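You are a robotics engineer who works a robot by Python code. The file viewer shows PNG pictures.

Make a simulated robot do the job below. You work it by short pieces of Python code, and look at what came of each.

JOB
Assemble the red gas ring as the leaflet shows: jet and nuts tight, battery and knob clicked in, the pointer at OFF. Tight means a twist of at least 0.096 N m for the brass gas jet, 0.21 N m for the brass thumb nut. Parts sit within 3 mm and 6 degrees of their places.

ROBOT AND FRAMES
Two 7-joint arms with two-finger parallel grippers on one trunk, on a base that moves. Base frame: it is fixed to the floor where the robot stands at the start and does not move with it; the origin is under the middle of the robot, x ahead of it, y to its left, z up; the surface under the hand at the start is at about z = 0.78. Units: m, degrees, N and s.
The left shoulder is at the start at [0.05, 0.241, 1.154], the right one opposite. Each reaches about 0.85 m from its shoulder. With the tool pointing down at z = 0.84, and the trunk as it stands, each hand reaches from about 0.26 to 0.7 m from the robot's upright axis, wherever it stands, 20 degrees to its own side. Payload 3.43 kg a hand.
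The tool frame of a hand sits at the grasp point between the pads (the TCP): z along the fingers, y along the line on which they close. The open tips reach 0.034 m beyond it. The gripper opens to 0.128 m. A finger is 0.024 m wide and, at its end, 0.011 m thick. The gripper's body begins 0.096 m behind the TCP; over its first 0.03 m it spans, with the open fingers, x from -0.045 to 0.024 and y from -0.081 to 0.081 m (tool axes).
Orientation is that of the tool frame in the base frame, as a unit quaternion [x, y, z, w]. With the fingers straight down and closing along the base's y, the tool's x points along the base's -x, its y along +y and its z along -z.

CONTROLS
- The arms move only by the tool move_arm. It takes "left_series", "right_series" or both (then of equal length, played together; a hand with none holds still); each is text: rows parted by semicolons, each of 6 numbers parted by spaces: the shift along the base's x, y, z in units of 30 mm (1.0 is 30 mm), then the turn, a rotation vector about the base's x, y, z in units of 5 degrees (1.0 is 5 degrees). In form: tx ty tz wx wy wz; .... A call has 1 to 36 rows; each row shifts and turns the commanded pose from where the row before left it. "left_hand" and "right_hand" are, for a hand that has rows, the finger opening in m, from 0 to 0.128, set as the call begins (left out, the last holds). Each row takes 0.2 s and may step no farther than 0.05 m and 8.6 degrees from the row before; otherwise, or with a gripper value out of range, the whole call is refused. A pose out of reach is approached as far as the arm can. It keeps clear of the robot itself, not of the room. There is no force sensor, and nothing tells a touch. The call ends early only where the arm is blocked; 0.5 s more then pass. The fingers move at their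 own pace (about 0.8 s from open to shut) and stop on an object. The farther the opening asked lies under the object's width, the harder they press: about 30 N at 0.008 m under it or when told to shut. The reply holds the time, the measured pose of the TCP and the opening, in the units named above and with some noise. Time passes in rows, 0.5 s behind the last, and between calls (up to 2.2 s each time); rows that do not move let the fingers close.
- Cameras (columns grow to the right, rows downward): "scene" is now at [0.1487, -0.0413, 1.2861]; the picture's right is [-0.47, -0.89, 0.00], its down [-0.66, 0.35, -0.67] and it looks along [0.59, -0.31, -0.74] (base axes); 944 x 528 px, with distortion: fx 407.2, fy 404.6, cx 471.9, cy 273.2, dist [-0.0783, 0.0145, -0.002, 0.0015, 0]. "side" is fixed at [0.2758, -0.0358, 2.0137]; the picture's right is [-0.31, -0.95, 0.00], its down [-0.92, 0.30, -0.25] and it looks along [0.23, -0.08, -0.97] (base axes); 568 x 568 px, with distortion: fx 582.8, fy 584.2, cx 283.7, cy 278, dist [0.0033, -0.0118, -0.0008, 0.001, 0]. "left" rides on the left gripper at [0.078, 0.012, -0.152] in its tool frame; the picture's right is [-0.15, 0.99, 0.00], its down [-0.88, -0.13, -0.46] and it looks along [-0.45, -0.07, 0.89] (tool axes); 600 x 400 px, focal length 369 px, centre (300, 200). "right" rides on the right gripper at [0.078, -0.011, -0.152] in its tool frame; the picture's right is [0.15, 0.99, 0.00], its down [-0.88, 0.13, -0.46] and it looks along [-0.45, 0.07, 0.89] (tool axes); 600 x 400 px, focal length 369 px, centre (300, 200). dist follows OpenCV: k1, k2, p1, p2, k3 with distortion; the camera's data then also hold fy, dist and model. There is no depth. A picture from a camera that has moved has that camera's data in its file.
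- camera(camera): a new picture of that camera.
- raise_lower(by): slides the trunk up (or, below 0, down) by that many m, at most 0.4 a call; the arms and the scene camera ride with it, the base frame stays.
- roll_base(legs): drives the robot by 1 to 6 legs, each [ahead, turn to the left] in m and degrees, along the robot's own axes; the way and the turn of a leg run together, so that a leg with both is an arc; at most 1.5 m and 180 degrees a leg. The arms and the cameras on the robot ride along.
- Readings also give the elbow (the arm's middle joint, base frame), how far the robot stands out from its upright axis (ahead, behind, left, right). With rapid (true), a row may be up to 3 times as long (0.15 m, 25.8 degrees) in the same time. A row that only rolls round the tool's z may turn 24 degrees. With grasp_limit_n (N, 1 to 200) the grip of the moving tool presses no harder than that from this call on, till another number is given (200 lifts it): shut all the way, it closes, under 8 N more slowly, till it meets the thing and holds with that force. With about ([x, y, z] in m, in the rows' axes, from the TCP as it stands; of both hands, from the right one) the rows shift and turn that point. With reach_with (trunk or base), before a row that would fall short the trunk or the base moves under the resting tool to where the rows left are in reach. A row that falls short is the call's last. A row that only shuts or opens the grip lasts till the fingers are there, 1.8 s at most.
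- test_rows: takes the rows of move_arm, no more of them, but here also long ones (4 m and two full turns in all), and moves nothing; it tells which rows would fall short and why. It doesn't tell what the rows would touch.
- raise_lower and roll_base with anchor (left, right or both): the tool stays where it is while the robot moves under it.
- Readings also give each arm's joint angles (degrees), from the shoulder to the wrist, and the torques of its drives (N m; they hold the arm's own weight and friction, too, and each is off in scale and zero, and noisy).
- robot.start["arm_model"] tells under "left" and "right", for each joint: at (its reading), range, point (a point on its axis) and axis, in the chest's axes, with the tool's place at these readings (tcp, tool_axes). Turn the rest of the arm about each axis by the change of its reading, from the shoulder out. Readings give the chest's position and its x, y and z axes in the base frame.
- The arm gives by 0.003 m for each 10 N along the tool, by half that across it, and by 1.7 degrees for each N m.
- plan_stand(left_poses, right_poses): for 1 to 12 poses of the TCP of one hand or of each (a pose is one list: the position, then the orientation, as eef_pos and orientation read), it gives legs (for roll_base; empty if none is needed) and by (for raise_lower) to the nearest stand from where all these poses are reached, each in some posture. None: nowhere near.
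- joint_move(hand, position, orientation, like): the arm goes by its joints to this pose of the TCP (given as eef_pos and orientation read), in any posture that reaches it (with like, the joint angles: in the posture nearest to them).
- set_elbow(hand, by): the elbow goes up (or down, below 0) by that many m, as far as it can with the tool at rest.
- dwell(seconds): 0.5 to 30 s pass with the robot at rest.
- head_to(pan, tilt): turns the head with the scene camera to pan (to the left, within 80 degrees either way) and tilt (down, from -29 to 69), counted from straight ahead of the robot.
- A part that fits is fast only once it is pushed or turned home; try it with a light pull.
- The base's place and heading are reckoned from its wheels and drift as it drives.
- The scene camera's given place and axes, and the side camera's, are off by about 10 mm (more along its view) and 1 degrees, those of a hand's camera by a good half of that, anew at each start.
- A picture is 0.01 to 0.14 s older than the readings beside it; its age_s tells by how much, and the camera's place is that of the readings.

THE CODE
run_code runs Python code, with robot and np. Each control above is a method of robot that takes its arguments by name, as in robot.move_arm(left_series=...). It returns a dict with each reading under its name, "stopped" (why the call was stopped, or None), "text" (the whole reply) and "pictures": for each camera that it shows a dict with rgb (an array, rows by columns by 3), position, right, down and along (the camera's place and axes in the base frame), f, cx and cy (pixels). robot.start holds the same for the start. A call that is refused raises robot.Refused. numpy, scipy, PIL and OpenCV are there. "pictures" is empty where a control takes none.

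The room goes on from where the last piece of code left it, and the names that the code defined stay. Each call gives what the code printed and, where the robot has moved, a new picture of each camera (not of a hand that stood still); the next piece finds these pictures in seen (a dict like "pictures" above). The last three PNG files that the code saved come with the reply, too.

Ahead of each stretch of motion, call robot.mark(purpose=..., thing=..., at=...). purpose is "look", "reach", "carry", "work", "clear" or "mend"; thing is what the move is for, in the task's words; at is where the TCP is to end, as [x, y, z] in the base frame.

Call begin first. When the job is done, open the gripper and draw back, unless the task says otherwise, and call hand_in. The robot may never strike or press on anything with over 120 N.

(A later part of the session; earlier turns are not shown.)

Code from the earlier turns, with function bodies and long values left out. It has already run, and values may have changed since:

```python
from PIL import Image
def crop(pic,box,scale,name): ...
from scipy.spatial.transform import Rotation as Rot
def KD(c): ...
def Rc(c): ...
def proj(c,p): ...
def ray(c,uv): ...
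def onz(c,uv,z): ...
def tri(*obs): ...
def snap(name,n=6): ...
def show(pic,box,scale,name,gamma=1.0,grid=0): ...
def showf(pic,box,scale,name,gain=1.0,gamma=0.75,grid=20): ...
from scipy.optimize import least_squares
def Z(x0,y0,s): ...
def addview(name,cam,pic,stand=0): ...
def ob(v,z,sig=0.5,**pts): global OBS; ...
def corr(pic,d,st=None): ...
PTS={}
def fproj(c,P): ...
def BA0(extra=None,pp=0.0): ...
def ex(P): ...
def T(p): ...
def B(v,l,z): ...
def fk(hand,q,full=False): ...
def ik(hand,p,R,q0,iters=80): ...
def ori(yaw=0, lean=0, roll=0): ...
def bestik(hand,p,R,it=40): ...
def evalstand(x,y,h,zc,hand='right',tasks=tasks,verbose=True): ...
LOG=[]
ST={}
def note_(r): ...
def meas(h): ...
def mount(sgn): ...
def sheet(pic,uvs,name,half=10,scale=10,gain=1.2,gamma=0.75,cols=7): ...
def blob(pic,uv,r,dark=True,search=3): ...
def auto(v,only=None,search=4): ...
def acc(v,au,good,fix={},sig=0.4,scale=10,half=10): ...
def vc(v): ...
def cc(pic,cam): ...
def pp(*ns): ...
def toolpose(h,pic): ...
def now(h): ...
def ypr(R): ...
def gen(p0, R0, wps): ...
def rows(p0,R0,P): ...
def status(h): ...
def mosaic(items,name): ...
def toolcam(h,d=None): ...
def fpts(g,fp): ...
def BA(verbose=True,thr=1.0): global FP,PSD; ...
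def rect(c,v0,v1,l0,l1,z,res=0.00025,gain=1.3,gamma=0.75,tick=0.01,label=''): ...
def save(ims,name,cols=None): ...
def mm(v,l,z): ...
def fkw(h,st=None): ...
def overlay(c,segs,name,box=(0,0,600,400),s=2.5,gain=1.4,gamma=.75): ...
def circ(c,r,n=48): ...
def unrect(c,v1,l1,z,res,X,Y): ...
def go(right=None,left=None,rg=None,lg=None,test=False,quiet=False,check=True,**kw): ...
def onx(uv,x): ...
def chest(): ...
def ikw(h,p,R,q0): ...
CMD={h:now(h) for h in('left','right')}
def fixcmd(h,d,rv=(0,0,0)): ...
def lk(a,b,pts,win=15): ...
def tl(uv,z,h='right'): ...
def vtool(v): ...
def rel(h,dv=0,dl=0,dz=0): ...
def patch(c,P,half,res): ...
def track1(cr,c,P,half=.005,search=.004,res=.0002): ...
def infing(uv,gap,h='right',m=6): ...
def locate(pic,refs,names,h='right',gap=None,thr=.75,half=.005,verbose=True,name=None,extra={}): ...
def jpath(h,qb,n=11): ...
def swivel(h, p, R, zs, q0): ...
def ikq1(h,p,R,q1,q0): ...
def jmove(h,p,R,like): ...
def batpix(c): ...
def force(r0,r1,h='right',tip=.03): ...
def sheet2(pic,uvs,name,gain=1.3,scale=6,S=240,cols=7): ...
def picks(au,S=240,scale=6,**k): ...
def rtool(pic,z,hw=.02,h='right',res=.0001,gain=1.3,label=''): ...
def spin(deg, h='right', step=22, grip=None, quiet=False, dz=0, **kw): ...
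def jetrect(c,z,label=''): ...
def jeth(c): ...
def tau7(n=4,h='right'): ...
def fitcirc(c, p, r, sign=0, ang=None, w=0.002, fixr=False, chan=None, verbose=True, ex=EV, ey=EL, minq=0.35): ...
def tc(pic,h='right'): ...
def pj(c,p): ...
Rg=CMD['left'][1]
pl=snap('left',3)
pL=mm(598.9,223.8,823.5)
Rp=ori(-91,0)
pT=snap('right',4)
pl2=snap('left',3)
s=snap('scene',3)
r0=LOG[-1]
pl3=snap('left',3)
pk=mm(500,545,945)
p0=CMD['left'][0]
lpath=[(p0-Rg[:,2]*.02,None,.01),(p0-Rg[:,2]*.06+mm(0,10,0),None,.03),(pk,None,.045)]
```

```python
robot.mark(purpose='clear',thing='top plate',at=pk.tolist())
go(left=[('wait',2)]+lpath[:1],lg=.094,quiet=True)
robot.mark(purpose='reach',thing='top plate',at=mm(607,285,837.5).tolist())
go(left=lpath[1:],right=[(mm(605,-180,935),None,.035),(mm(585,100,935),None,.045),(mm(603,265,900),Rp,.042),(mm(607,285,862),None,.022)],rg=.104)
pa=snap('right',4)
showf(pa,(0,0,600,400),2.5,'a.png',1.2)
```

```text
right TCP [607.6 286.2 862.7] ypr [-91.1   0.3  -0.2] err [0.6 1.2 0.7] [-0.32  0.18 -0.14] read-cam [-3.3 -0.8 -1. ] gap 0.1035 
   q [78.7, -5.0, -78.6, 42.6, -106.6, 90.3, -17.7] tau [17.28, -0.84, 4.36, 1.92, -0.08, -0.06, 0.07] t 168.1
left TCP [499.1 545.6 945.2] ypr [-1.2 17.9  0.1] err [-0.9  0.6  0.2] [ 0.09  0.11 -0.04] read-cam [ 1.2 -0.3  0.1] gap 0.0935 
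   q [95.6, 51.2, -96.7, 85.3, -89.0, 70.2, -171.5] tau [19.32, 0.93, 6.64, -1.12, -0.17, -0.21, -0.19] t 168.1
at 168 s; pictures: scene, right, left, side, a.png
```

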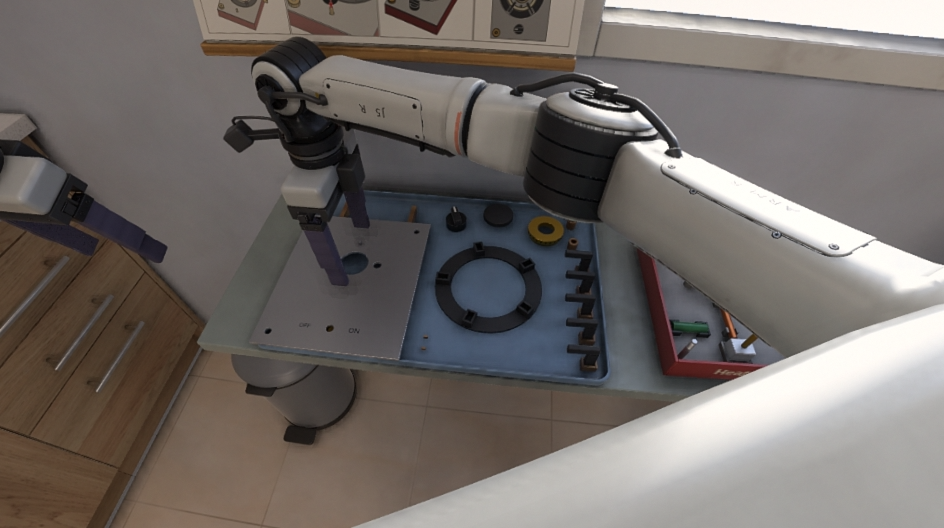

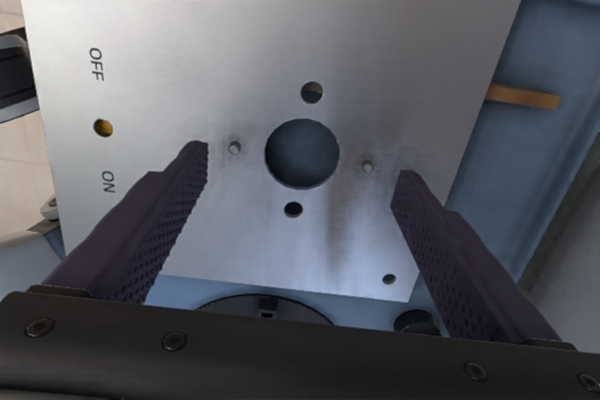

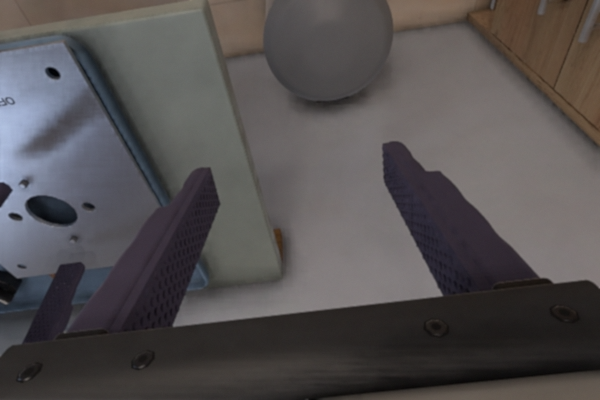

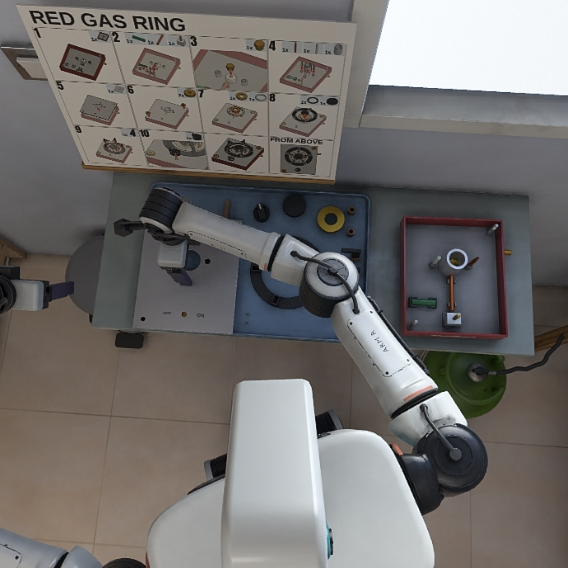

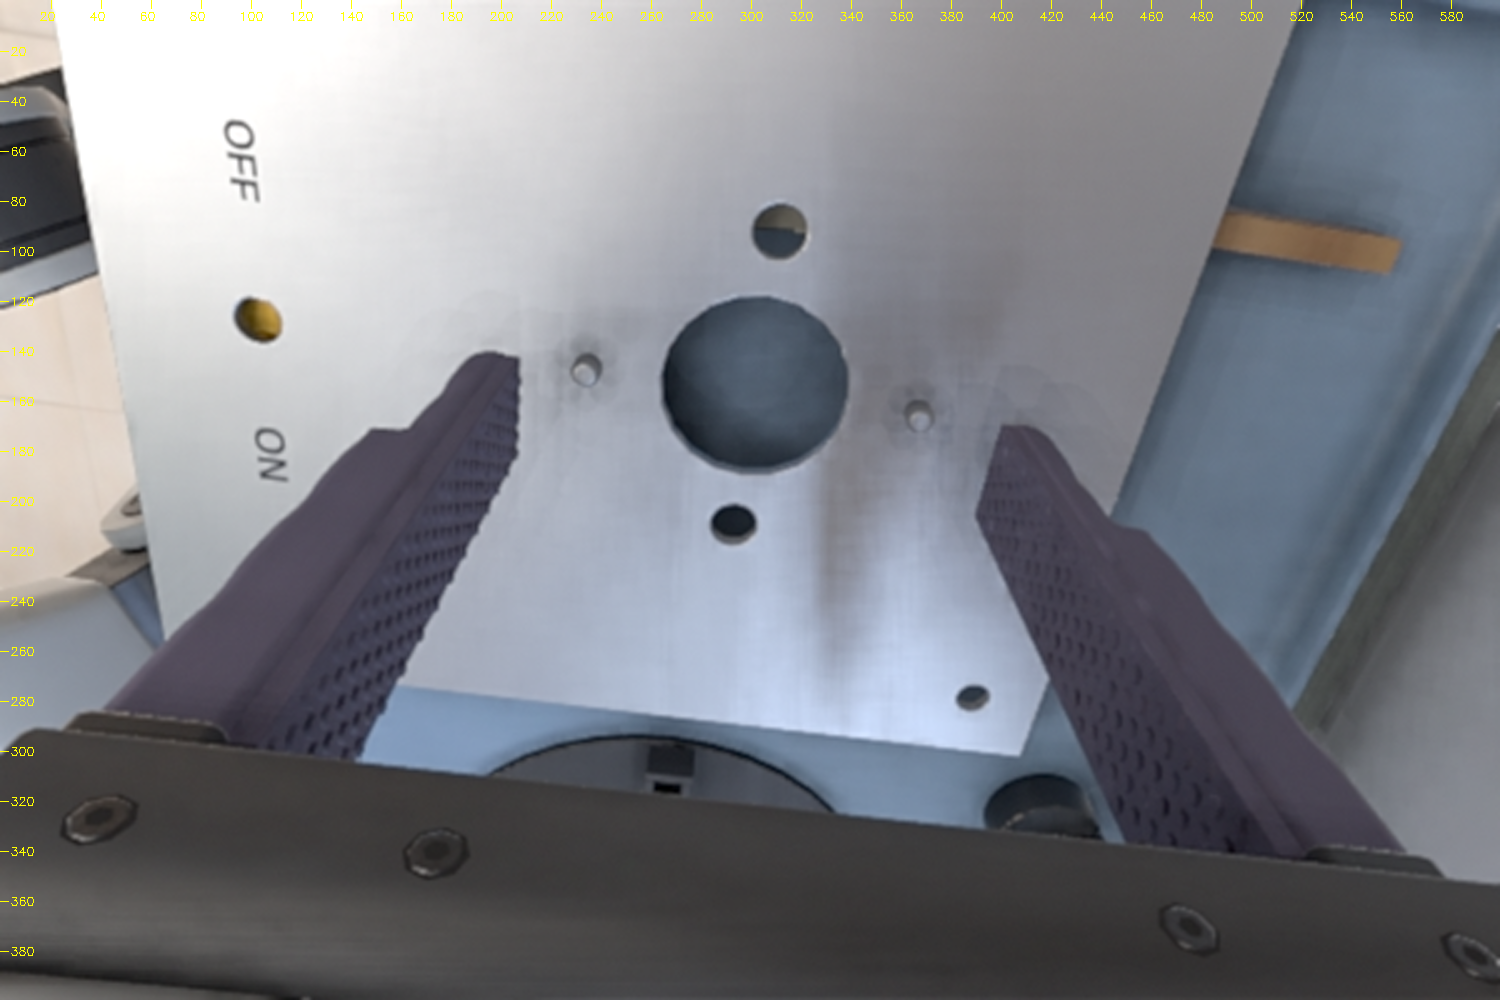

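```python
PLM=dict(C=(0,0,.0232),L=(0,.038,.006),R=(0,-.038,.006),Sp=(-.118,0,.0055),BR=(.078,-.085,.0048))
def platefit(pic,x0,names=('C','L','R','Sp','BR'),verbose=True,sign=1):
    # x0: (x,y,z,rotvec) of the plate's top (centre hole) in the tool frame; plate v -> tool y, plate l -> tool x
    t=tc(pic); x=np.array(x0,float)
    def W(x,n):
        R=Rot.from_rotvec(x[3:]).as_matrix(); return x[:3]+R@np.array([PLM[n][1],PLM[n][0],0])
    for it in range(2):
        R=Rot.from_rotvec(x[3:]).as_matrix(); U={}
        for n in names:
            p,r=fitcirc(t,W(x,n),PLM[n][2],sign,ex=R[:,0],ey=R[:,1],w=.003 if it==0 else .0012,verbose=False)
            U[n]=pj(t,p)
            if it and verbose: print(n,np.round(p*1000,2),round(r*1000,2))
        s=least_squares(lambda x:np.r_[np.concatenate([pj(t,W(x,n))-U[n] for n in U])/.3,x[3:5]/np.radians(1.5)],x,x_scale=.01); x=s.x
    print('plate',np.round(x[:3]*1000,2),np.round(np.degrees(x[3:]),2),np.round(s.fun*.3,1))
    return x
xp=platefit(pa,[0,0,.059,0,0,0])
Image.fromarray(rtool(pa,xp[2],.13,res=.0002,gain=1.0)).save('a.png')
mosaic([(pa,(215,130,255,170),16,1.0),(pa,(347,145,387,185),16,1.0)],'b.png')
```

```text
C [ 2.04 -0.73 61.05] 23.09
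L [40.2  -0.83 61.58] 6.26
R [-35.98  -0.74  60.52] 6.08
Sp [   2.59 -118.8    59.74] 5.47
BR [-83.22  76.65  60.72] 4.77
plate [ 2.07 -0.81 61.16] [ 0.7  -0.89  0.24] [-0.1 -0.1  0.2  0.2 -0.3 -0.2 -0.   0.   0.2 -0.   0.1 -0.2]
at 168 s; pictures: a.png, b.png
```

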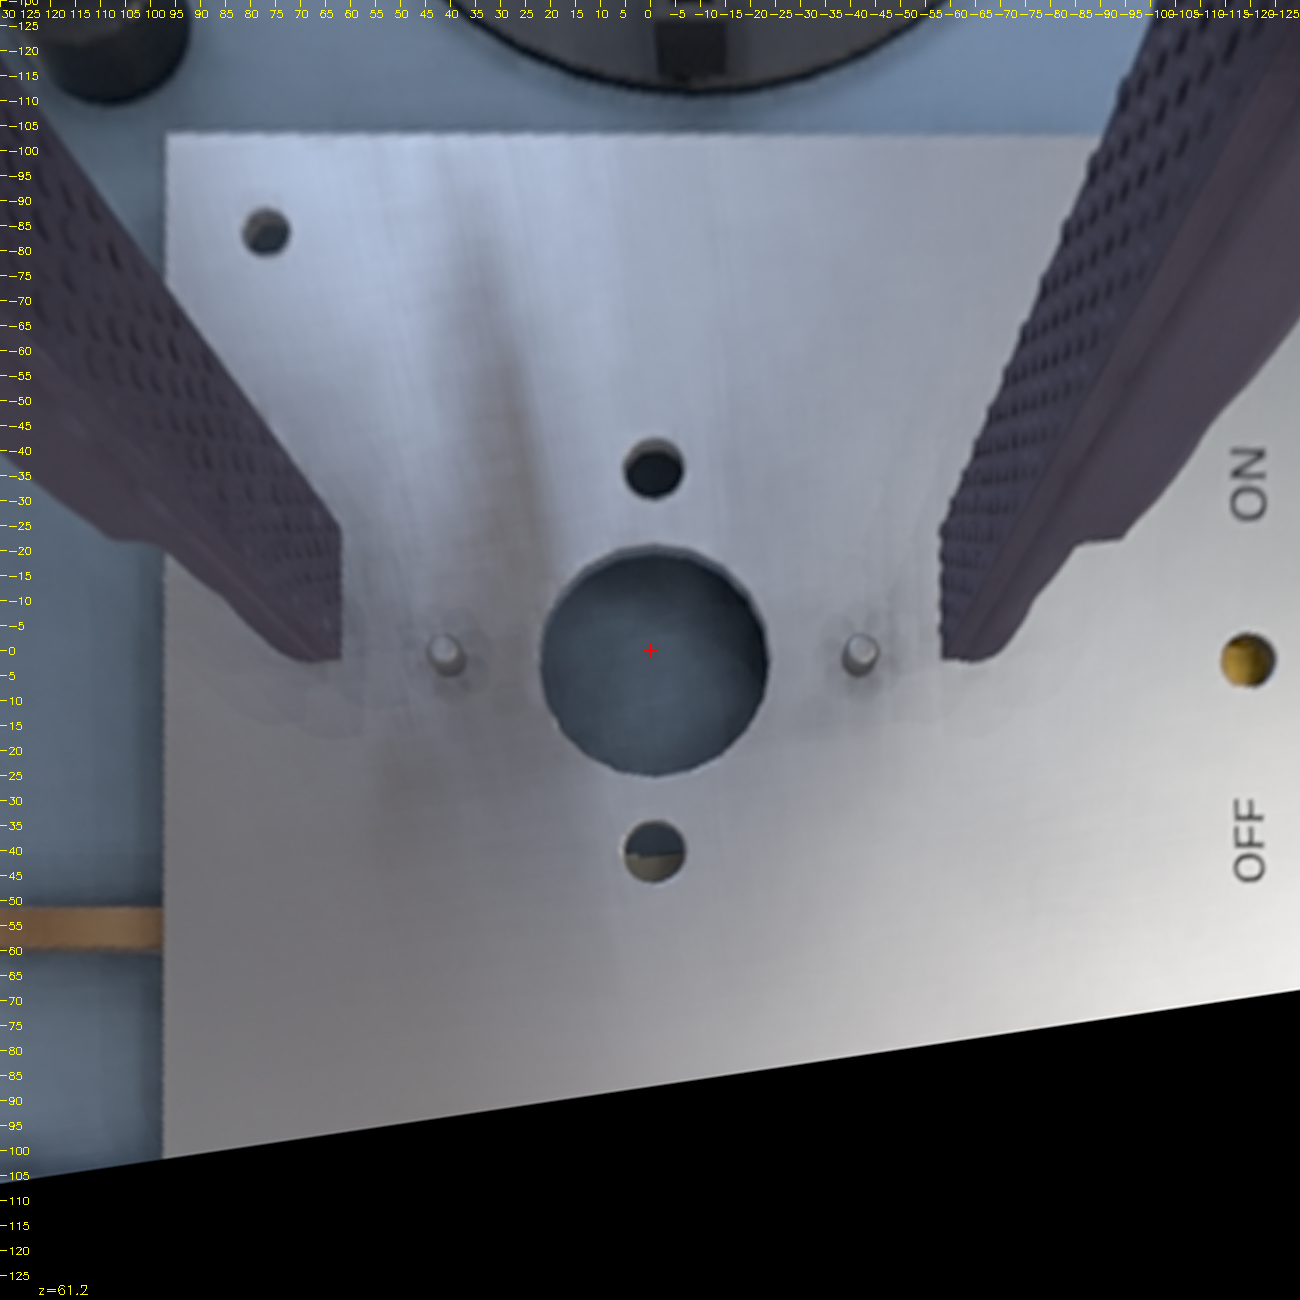

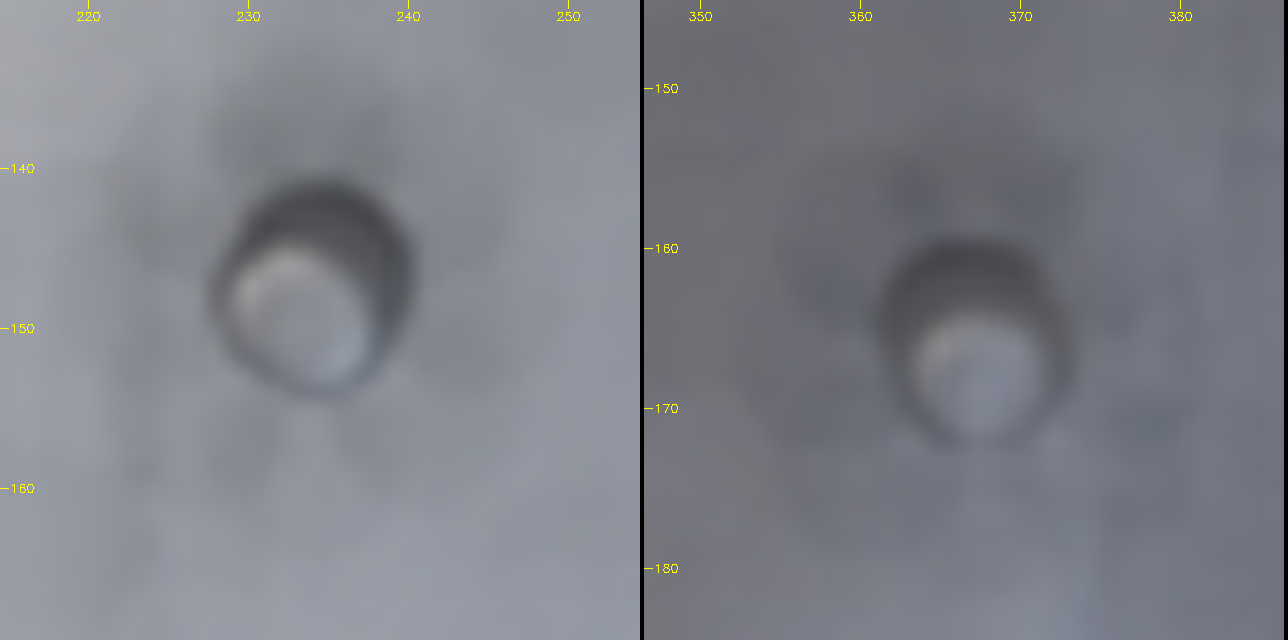

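```python
r0=LOG[-1]
go(right=[(rel('right',-.8,2.0,-18),None,.012),(rel('right',-.8,2.0,-26.3),None,.004)],rg=.098)
print(force(r0,LOG[-1]))
pb=snap('right',4)
xp=platefit(pb,[0,0,.035,0,0,0])
showf(pb,(160,100,460,260),6,'a.png',1.0)
pl=snap('left',4); showf(pl,(0,140,140,300),8,'b.png',1.2)
```

```text
right TCP [607.6 288.3 838.4] ypr [-91.2  -0.    0.1] err [1.4 1.3 2.7] [ 0.04 -0.06 -0.21] read-cam [-2.3 -1.3 -0.1] gap 0.0984 
   q [76.8, -5.9, -79.6, 40.4, -107.4, 87.4, -18.6] tau [14.06, -1.08, 3.39, 0.97, -0.12, 0.2, 0.03] t 169.6
[0.6 0.5 5.6]
C [-0.51 -0.65 37.38] 23.12
L [37.57 -0.68 38.  ] 6.29
R [-38.54  -0.68  36.76] 6.11
Sp [   0.09 -118.72   35.98] 5.51
BR [-85.87  76.73  36.91] 4.81
plate [-0.5  -0.72 37.45] [ 0.73 -1.    0.27] [-0.1 -0.1  0.2  0.1 -0.3 -0.1  0.   0.1  0.2 -0.   0.1 -0.2]
at 170 s; pictures: scene, right, side, a.png, b.png
```

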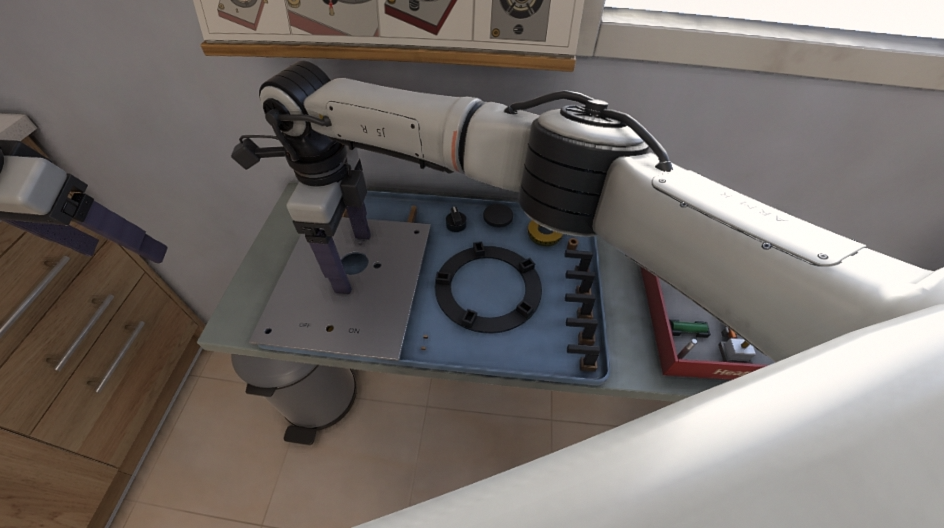

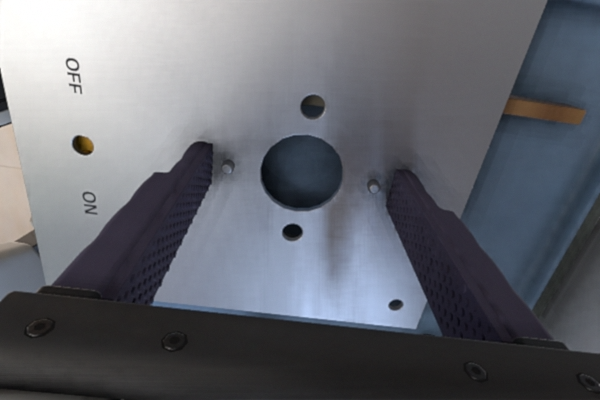

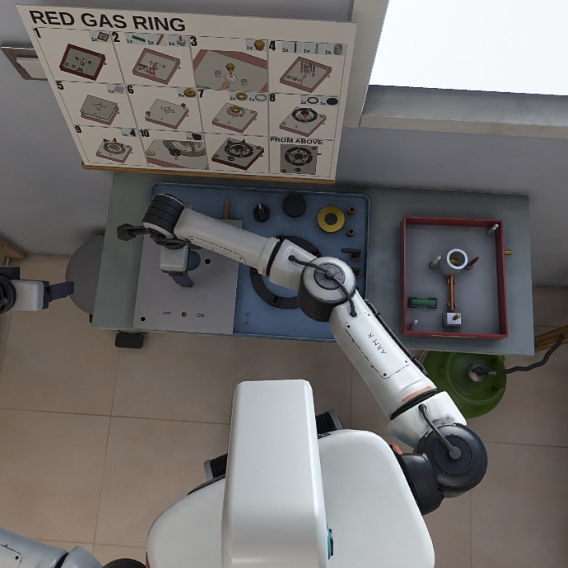

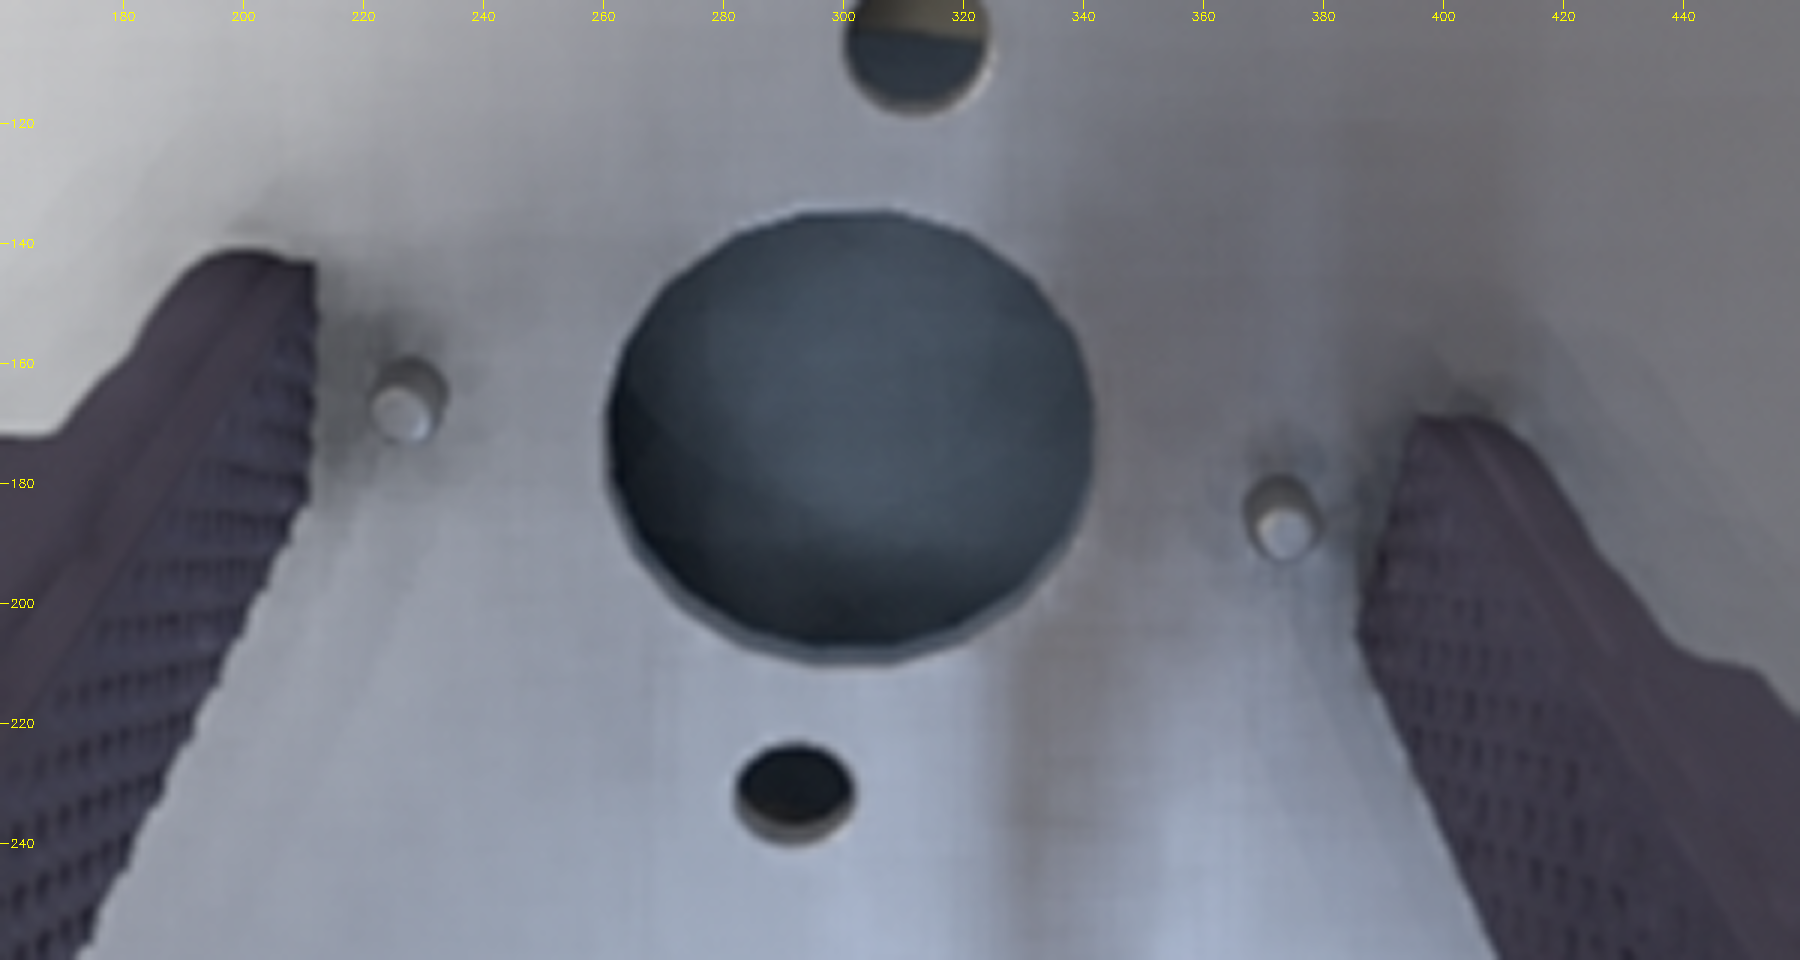

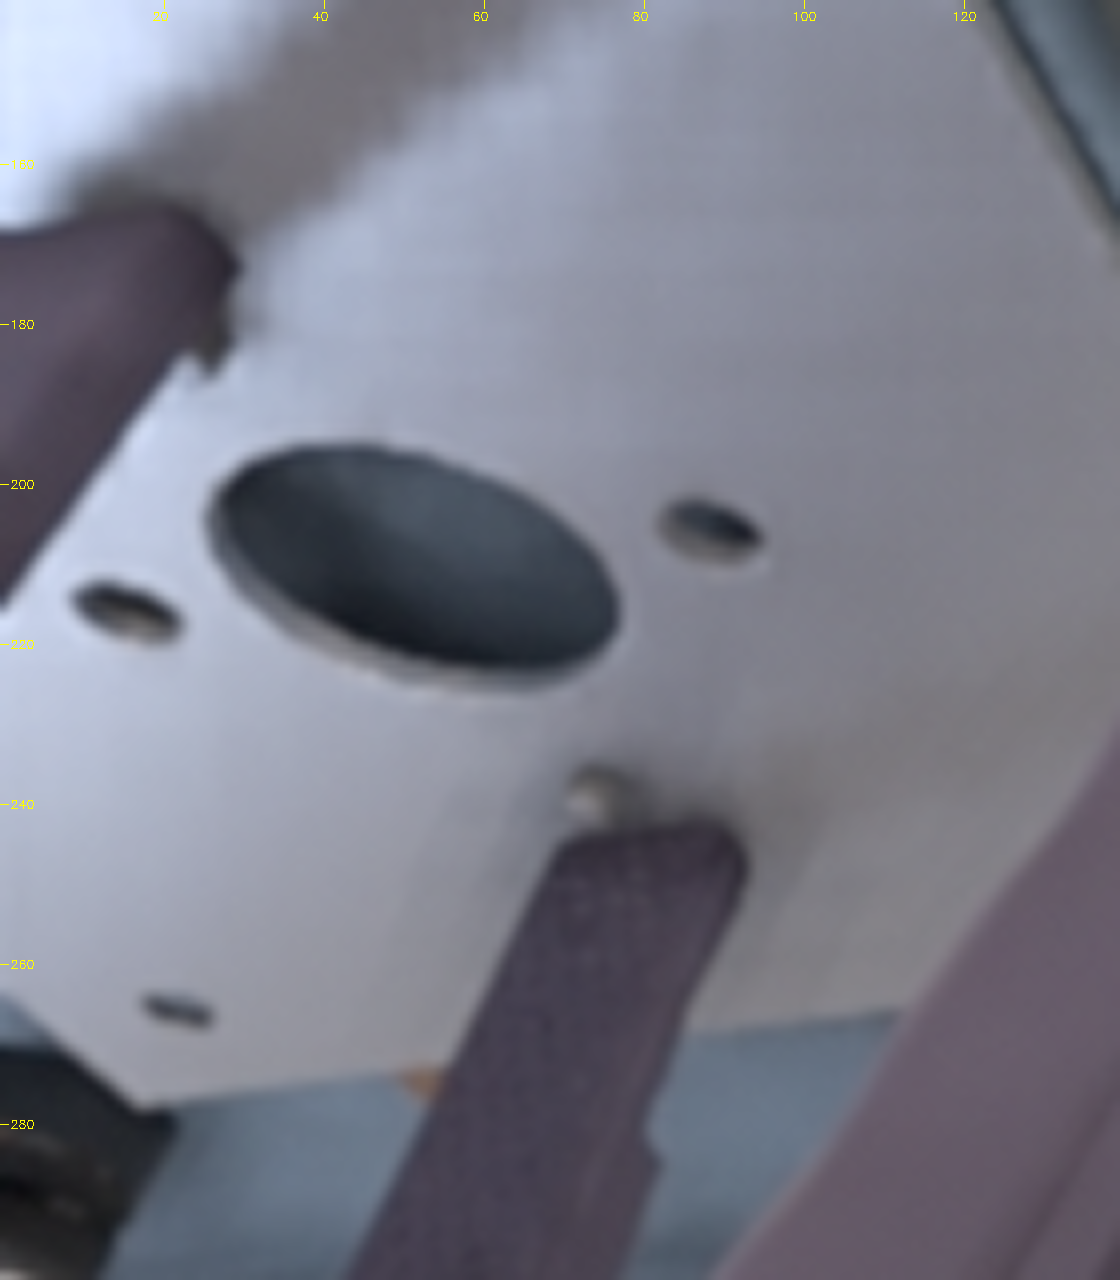

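```python
print([j['range'] for j in robot.start['arm_model']['right']['joints']] if 'joints' in robot.start['arm_model']['right'] else robot.start['arm_model']['right'].keys())
rfree=r0
go(right=[(rel('right',0,0,1.3),None,.004),('wait',3)],rg=0.0,grasp_limit_n=200)
print(force(rfree,LOG[-1]))
pb2=snap('right',3); xp=platefit(pb2,xp)
robot.mark(purpose='carry',thing='top plate',at=mm(620,-270,866).tolist())
go(right=[(rel('right',0,0,7),None,.003)])
print(force(rfree,LOG[-1]))
pb3=snap('right',3); xp3=platefit(pb3,xp)
mosaic([(pb2,(190,120,410,230),4,1.0),(pb3,(190,120,410,230),4,1.0)],'a.png')
```

```text
dict_keys(['at', 'range', 'point', 'axis', 'slides', 'tcp', 'tool_axes'])
right TCP [605.7 286.6 839.1] ypr [-91.1  -0.1  -0.1] err [-0.5 -0.4  2.1] [ 0.11  0.07 -0.15] read-cam [-0.6  0.3 -0.7] gap 0.0874 
   q [76.7, -5.7, -79.6, 40.8, -107.3, 87.4, -18.5] tau [15.18, -0.73, 3.53, 1.48, 0.0, 0.41, 0.05] t 170.8
[1.  1.4 3. ]
C [-0.48  0.05 37.67] 23.12
L [37.66  0.1  38.51] 6.33
R [-38.46   0.02  36.83] 6.12
Sp [   0.29 -117.97   36.26] 5.48
BR [-85.88  77.38  36.72] 4.77
plate [-0.43  0.01 37.7 ] [ 0.7  -1.29  0.33] [-0.1 -0.1  0.2  0.2 -0.4 -0.1 -0.   0.   0.2 -0.   0.1 -0.3]
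right TCP [607.6 287.1 841.1] ypr [-91.1   0.    0.2] err [ 1.4  0.1 -2.9] [-0.03 -0.19 -0.11] read-cam [-2.6  0.5  0.7] gap 0.0874 
   q [77.0, -5.6, -79.6, 41.1, -107.3, 87.7, -18.3] tau [19.58, -1.68, 5.67, 1.73, 0.23, 0.15, 0.01] t 171.7
[ 1.1  0.4 -5.2]
C [-0.46  0.05 37.59] 23.13
L [37.66  0.06 38.33] 6.29
R [-38.45   0.02  36.84] 6.1
Sp [   0.29 -117.99   36.22] 5.45
BR [-85.85  77.4   36.82] 4.8
plate [-0.4  -0.01 37.57] [ 0.65 -1.1   0.31] [-0.1 -0.1  0.2  0.2 -0.4 -0.1 -0.   0.   0.2 -0.   0.1 -0.2]
at 172 s; pictures: scene, right, side, a.png
```

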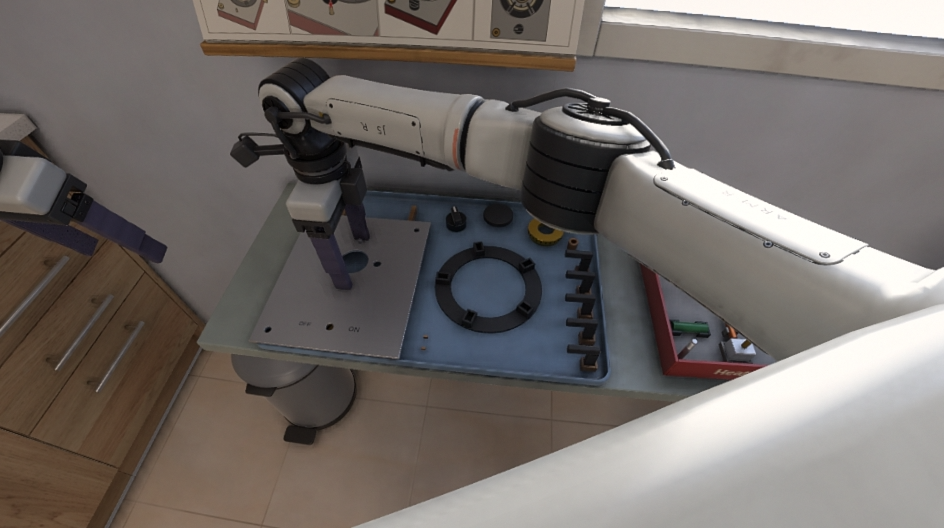

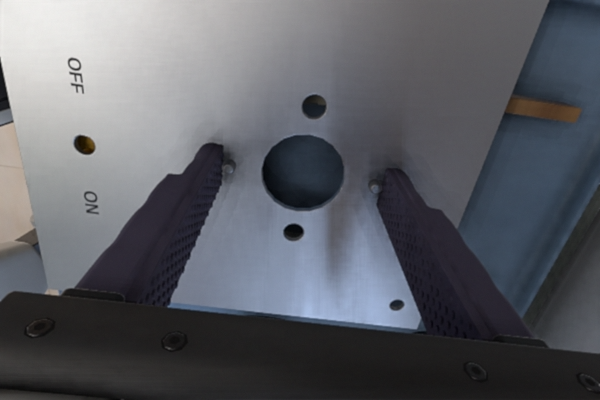

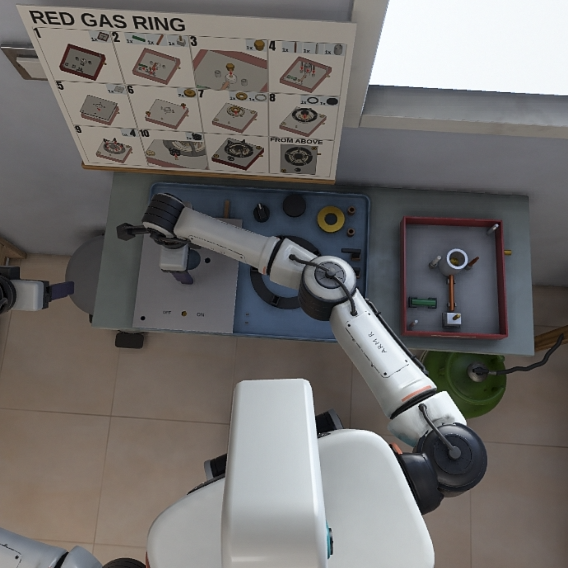

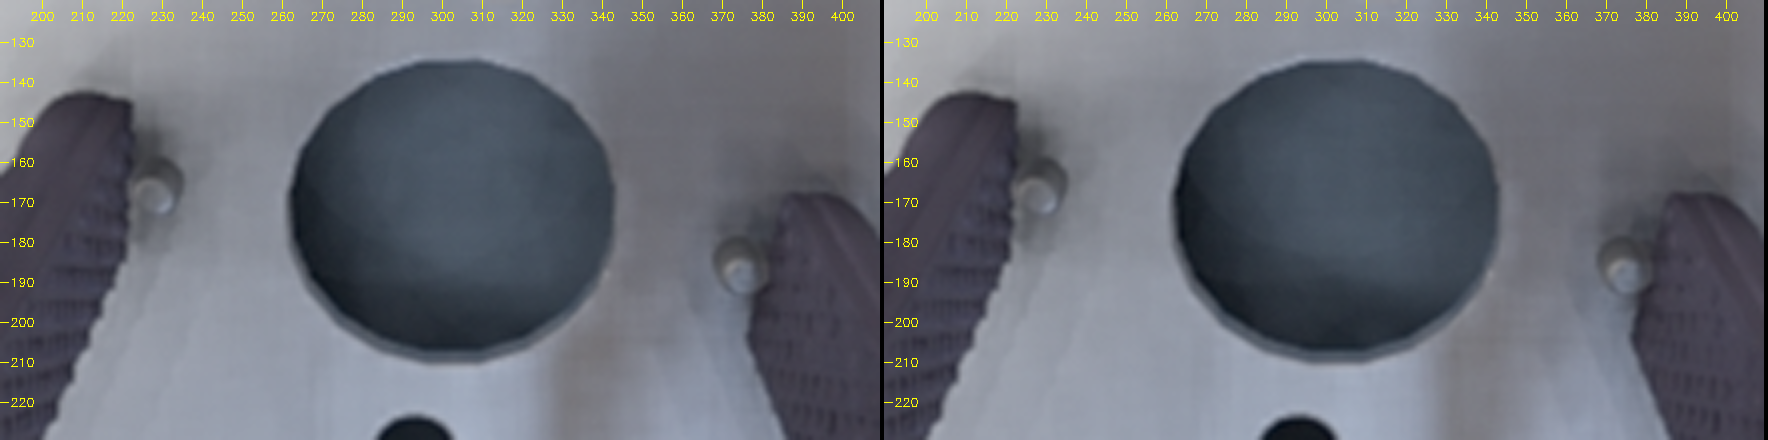

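```python
go(right=[(rel('right',0,0,6),None,.006),(rel('right',0,-4,18),None,.008)])
print(force(rfree,LOG[-1]))
pb4=snap('right',3); xp4=platefit(pb4,xp3)
Rq=ori(-89.7,0)
path=[(mm(606,270,873),None,.014),(mm(606,225,882),None,.024),(mm(607,-50,912),Rq,.032),(mm(618,-112,919),None,.032),(mm(620,-235,919),None,.031),(mm(620,-260,919),None,.02),(mm(620,-270,917),None,.011)]
go(right=path,test=True)
```

```text
right TCP [607.7 282.6 861.3] ypr [-91.1  -0.1   0. ] err [ 1.5 -0.4 -0.7] [ 0.07 -0.05 -0.11] read-cam [-2.9  2.2  0.3] gap 0.0874 
   q [78.5, -3.7, -79.0, 44.7, -106.5, 89.9, -16.8] tau [19.65, -1.81, 6.04, 1.69, 0.14, 0.13, -0.01] t 172.8
[ 1.   0.2 -5.4]
C [-0.43  0.04 37.47] 23.14
L [37.68  0.01 38.08] 6.25
R [-38.41   0.02  36.87] 6.1
Sp [   0.26 -118.03   36.15] 5.44
BR [-85.8   77.41  37.  ] 4.9
plate [-0.37 -0.03 37.46] [ 0.64 -0.9   0.29] [-0.1 -0.1  0.3  0.2 -0.4 -0.1  0.   0.1  0.2 -0.   0.1 -0.2]
22 rows every row is in reach
at 173 s; pictures: scene, right, side
```

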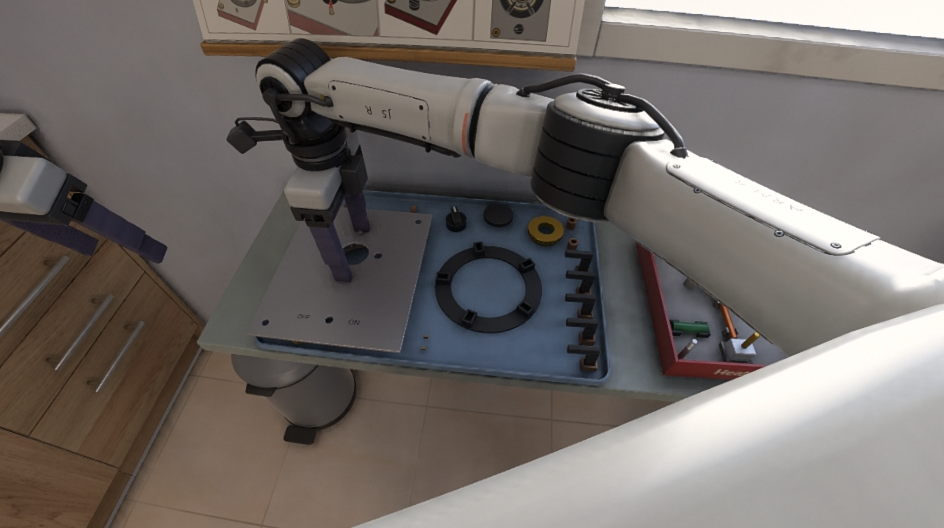

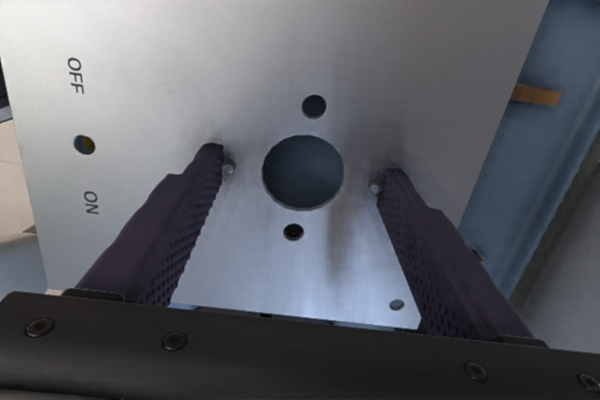

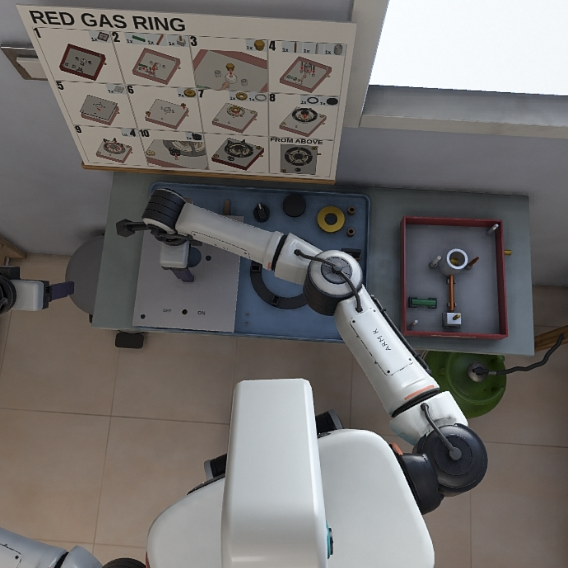

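```python
go(right=path)
pb5=snap('right',4)
showf(pb5,(0,0,600,400),2.5,'a.png',1.2)
try: xp5=platefit(pb5,xp4,sign=0)
except Exception as e: print(e)
s=snap('scene',3); showf(s,(600,130,900,400),5,'b.png',1.2)
d=snap('side',4); showf(d,(380,180,540,360),8,'c.png',1.2)
```

```text
right TCP [ 621.6 -269.   914.8] ypr [-90.2   0.3  -0.2] err [ 1.6  1.  -2.2] [-0.28  0.17 -0.5 ] read-cam [-2.3 -0.6  0.5] gap 0.0874 
   q [66.1, 92.5, -68.5, 106.0, -89.8, 87.8, -51.5] tau [7.8, 5.21, 8.52, 0.28, 0.07, 0.27, 0.14] t 177.6
C [-0.3   0.31 37.78] 23.21
L [37.73  0.15 38.46] 6.31
R [-38.28   0.11  37.09] 6.13
Sp [   0.36 -117.86   35.98] 5.33
BR [-85.76  77.57  37.42] 4.83
plate [-0.29  0.14 37.79] [ 0.89 -1.05  0.3 ] [-0.3 -0.1  0.3  0.1 -0.3 -0.   0.   0.   0.2 -0.1  0.2 -0.2]
at 178 s; pictures: scene, right, side, a.png, b.png, c.png
```

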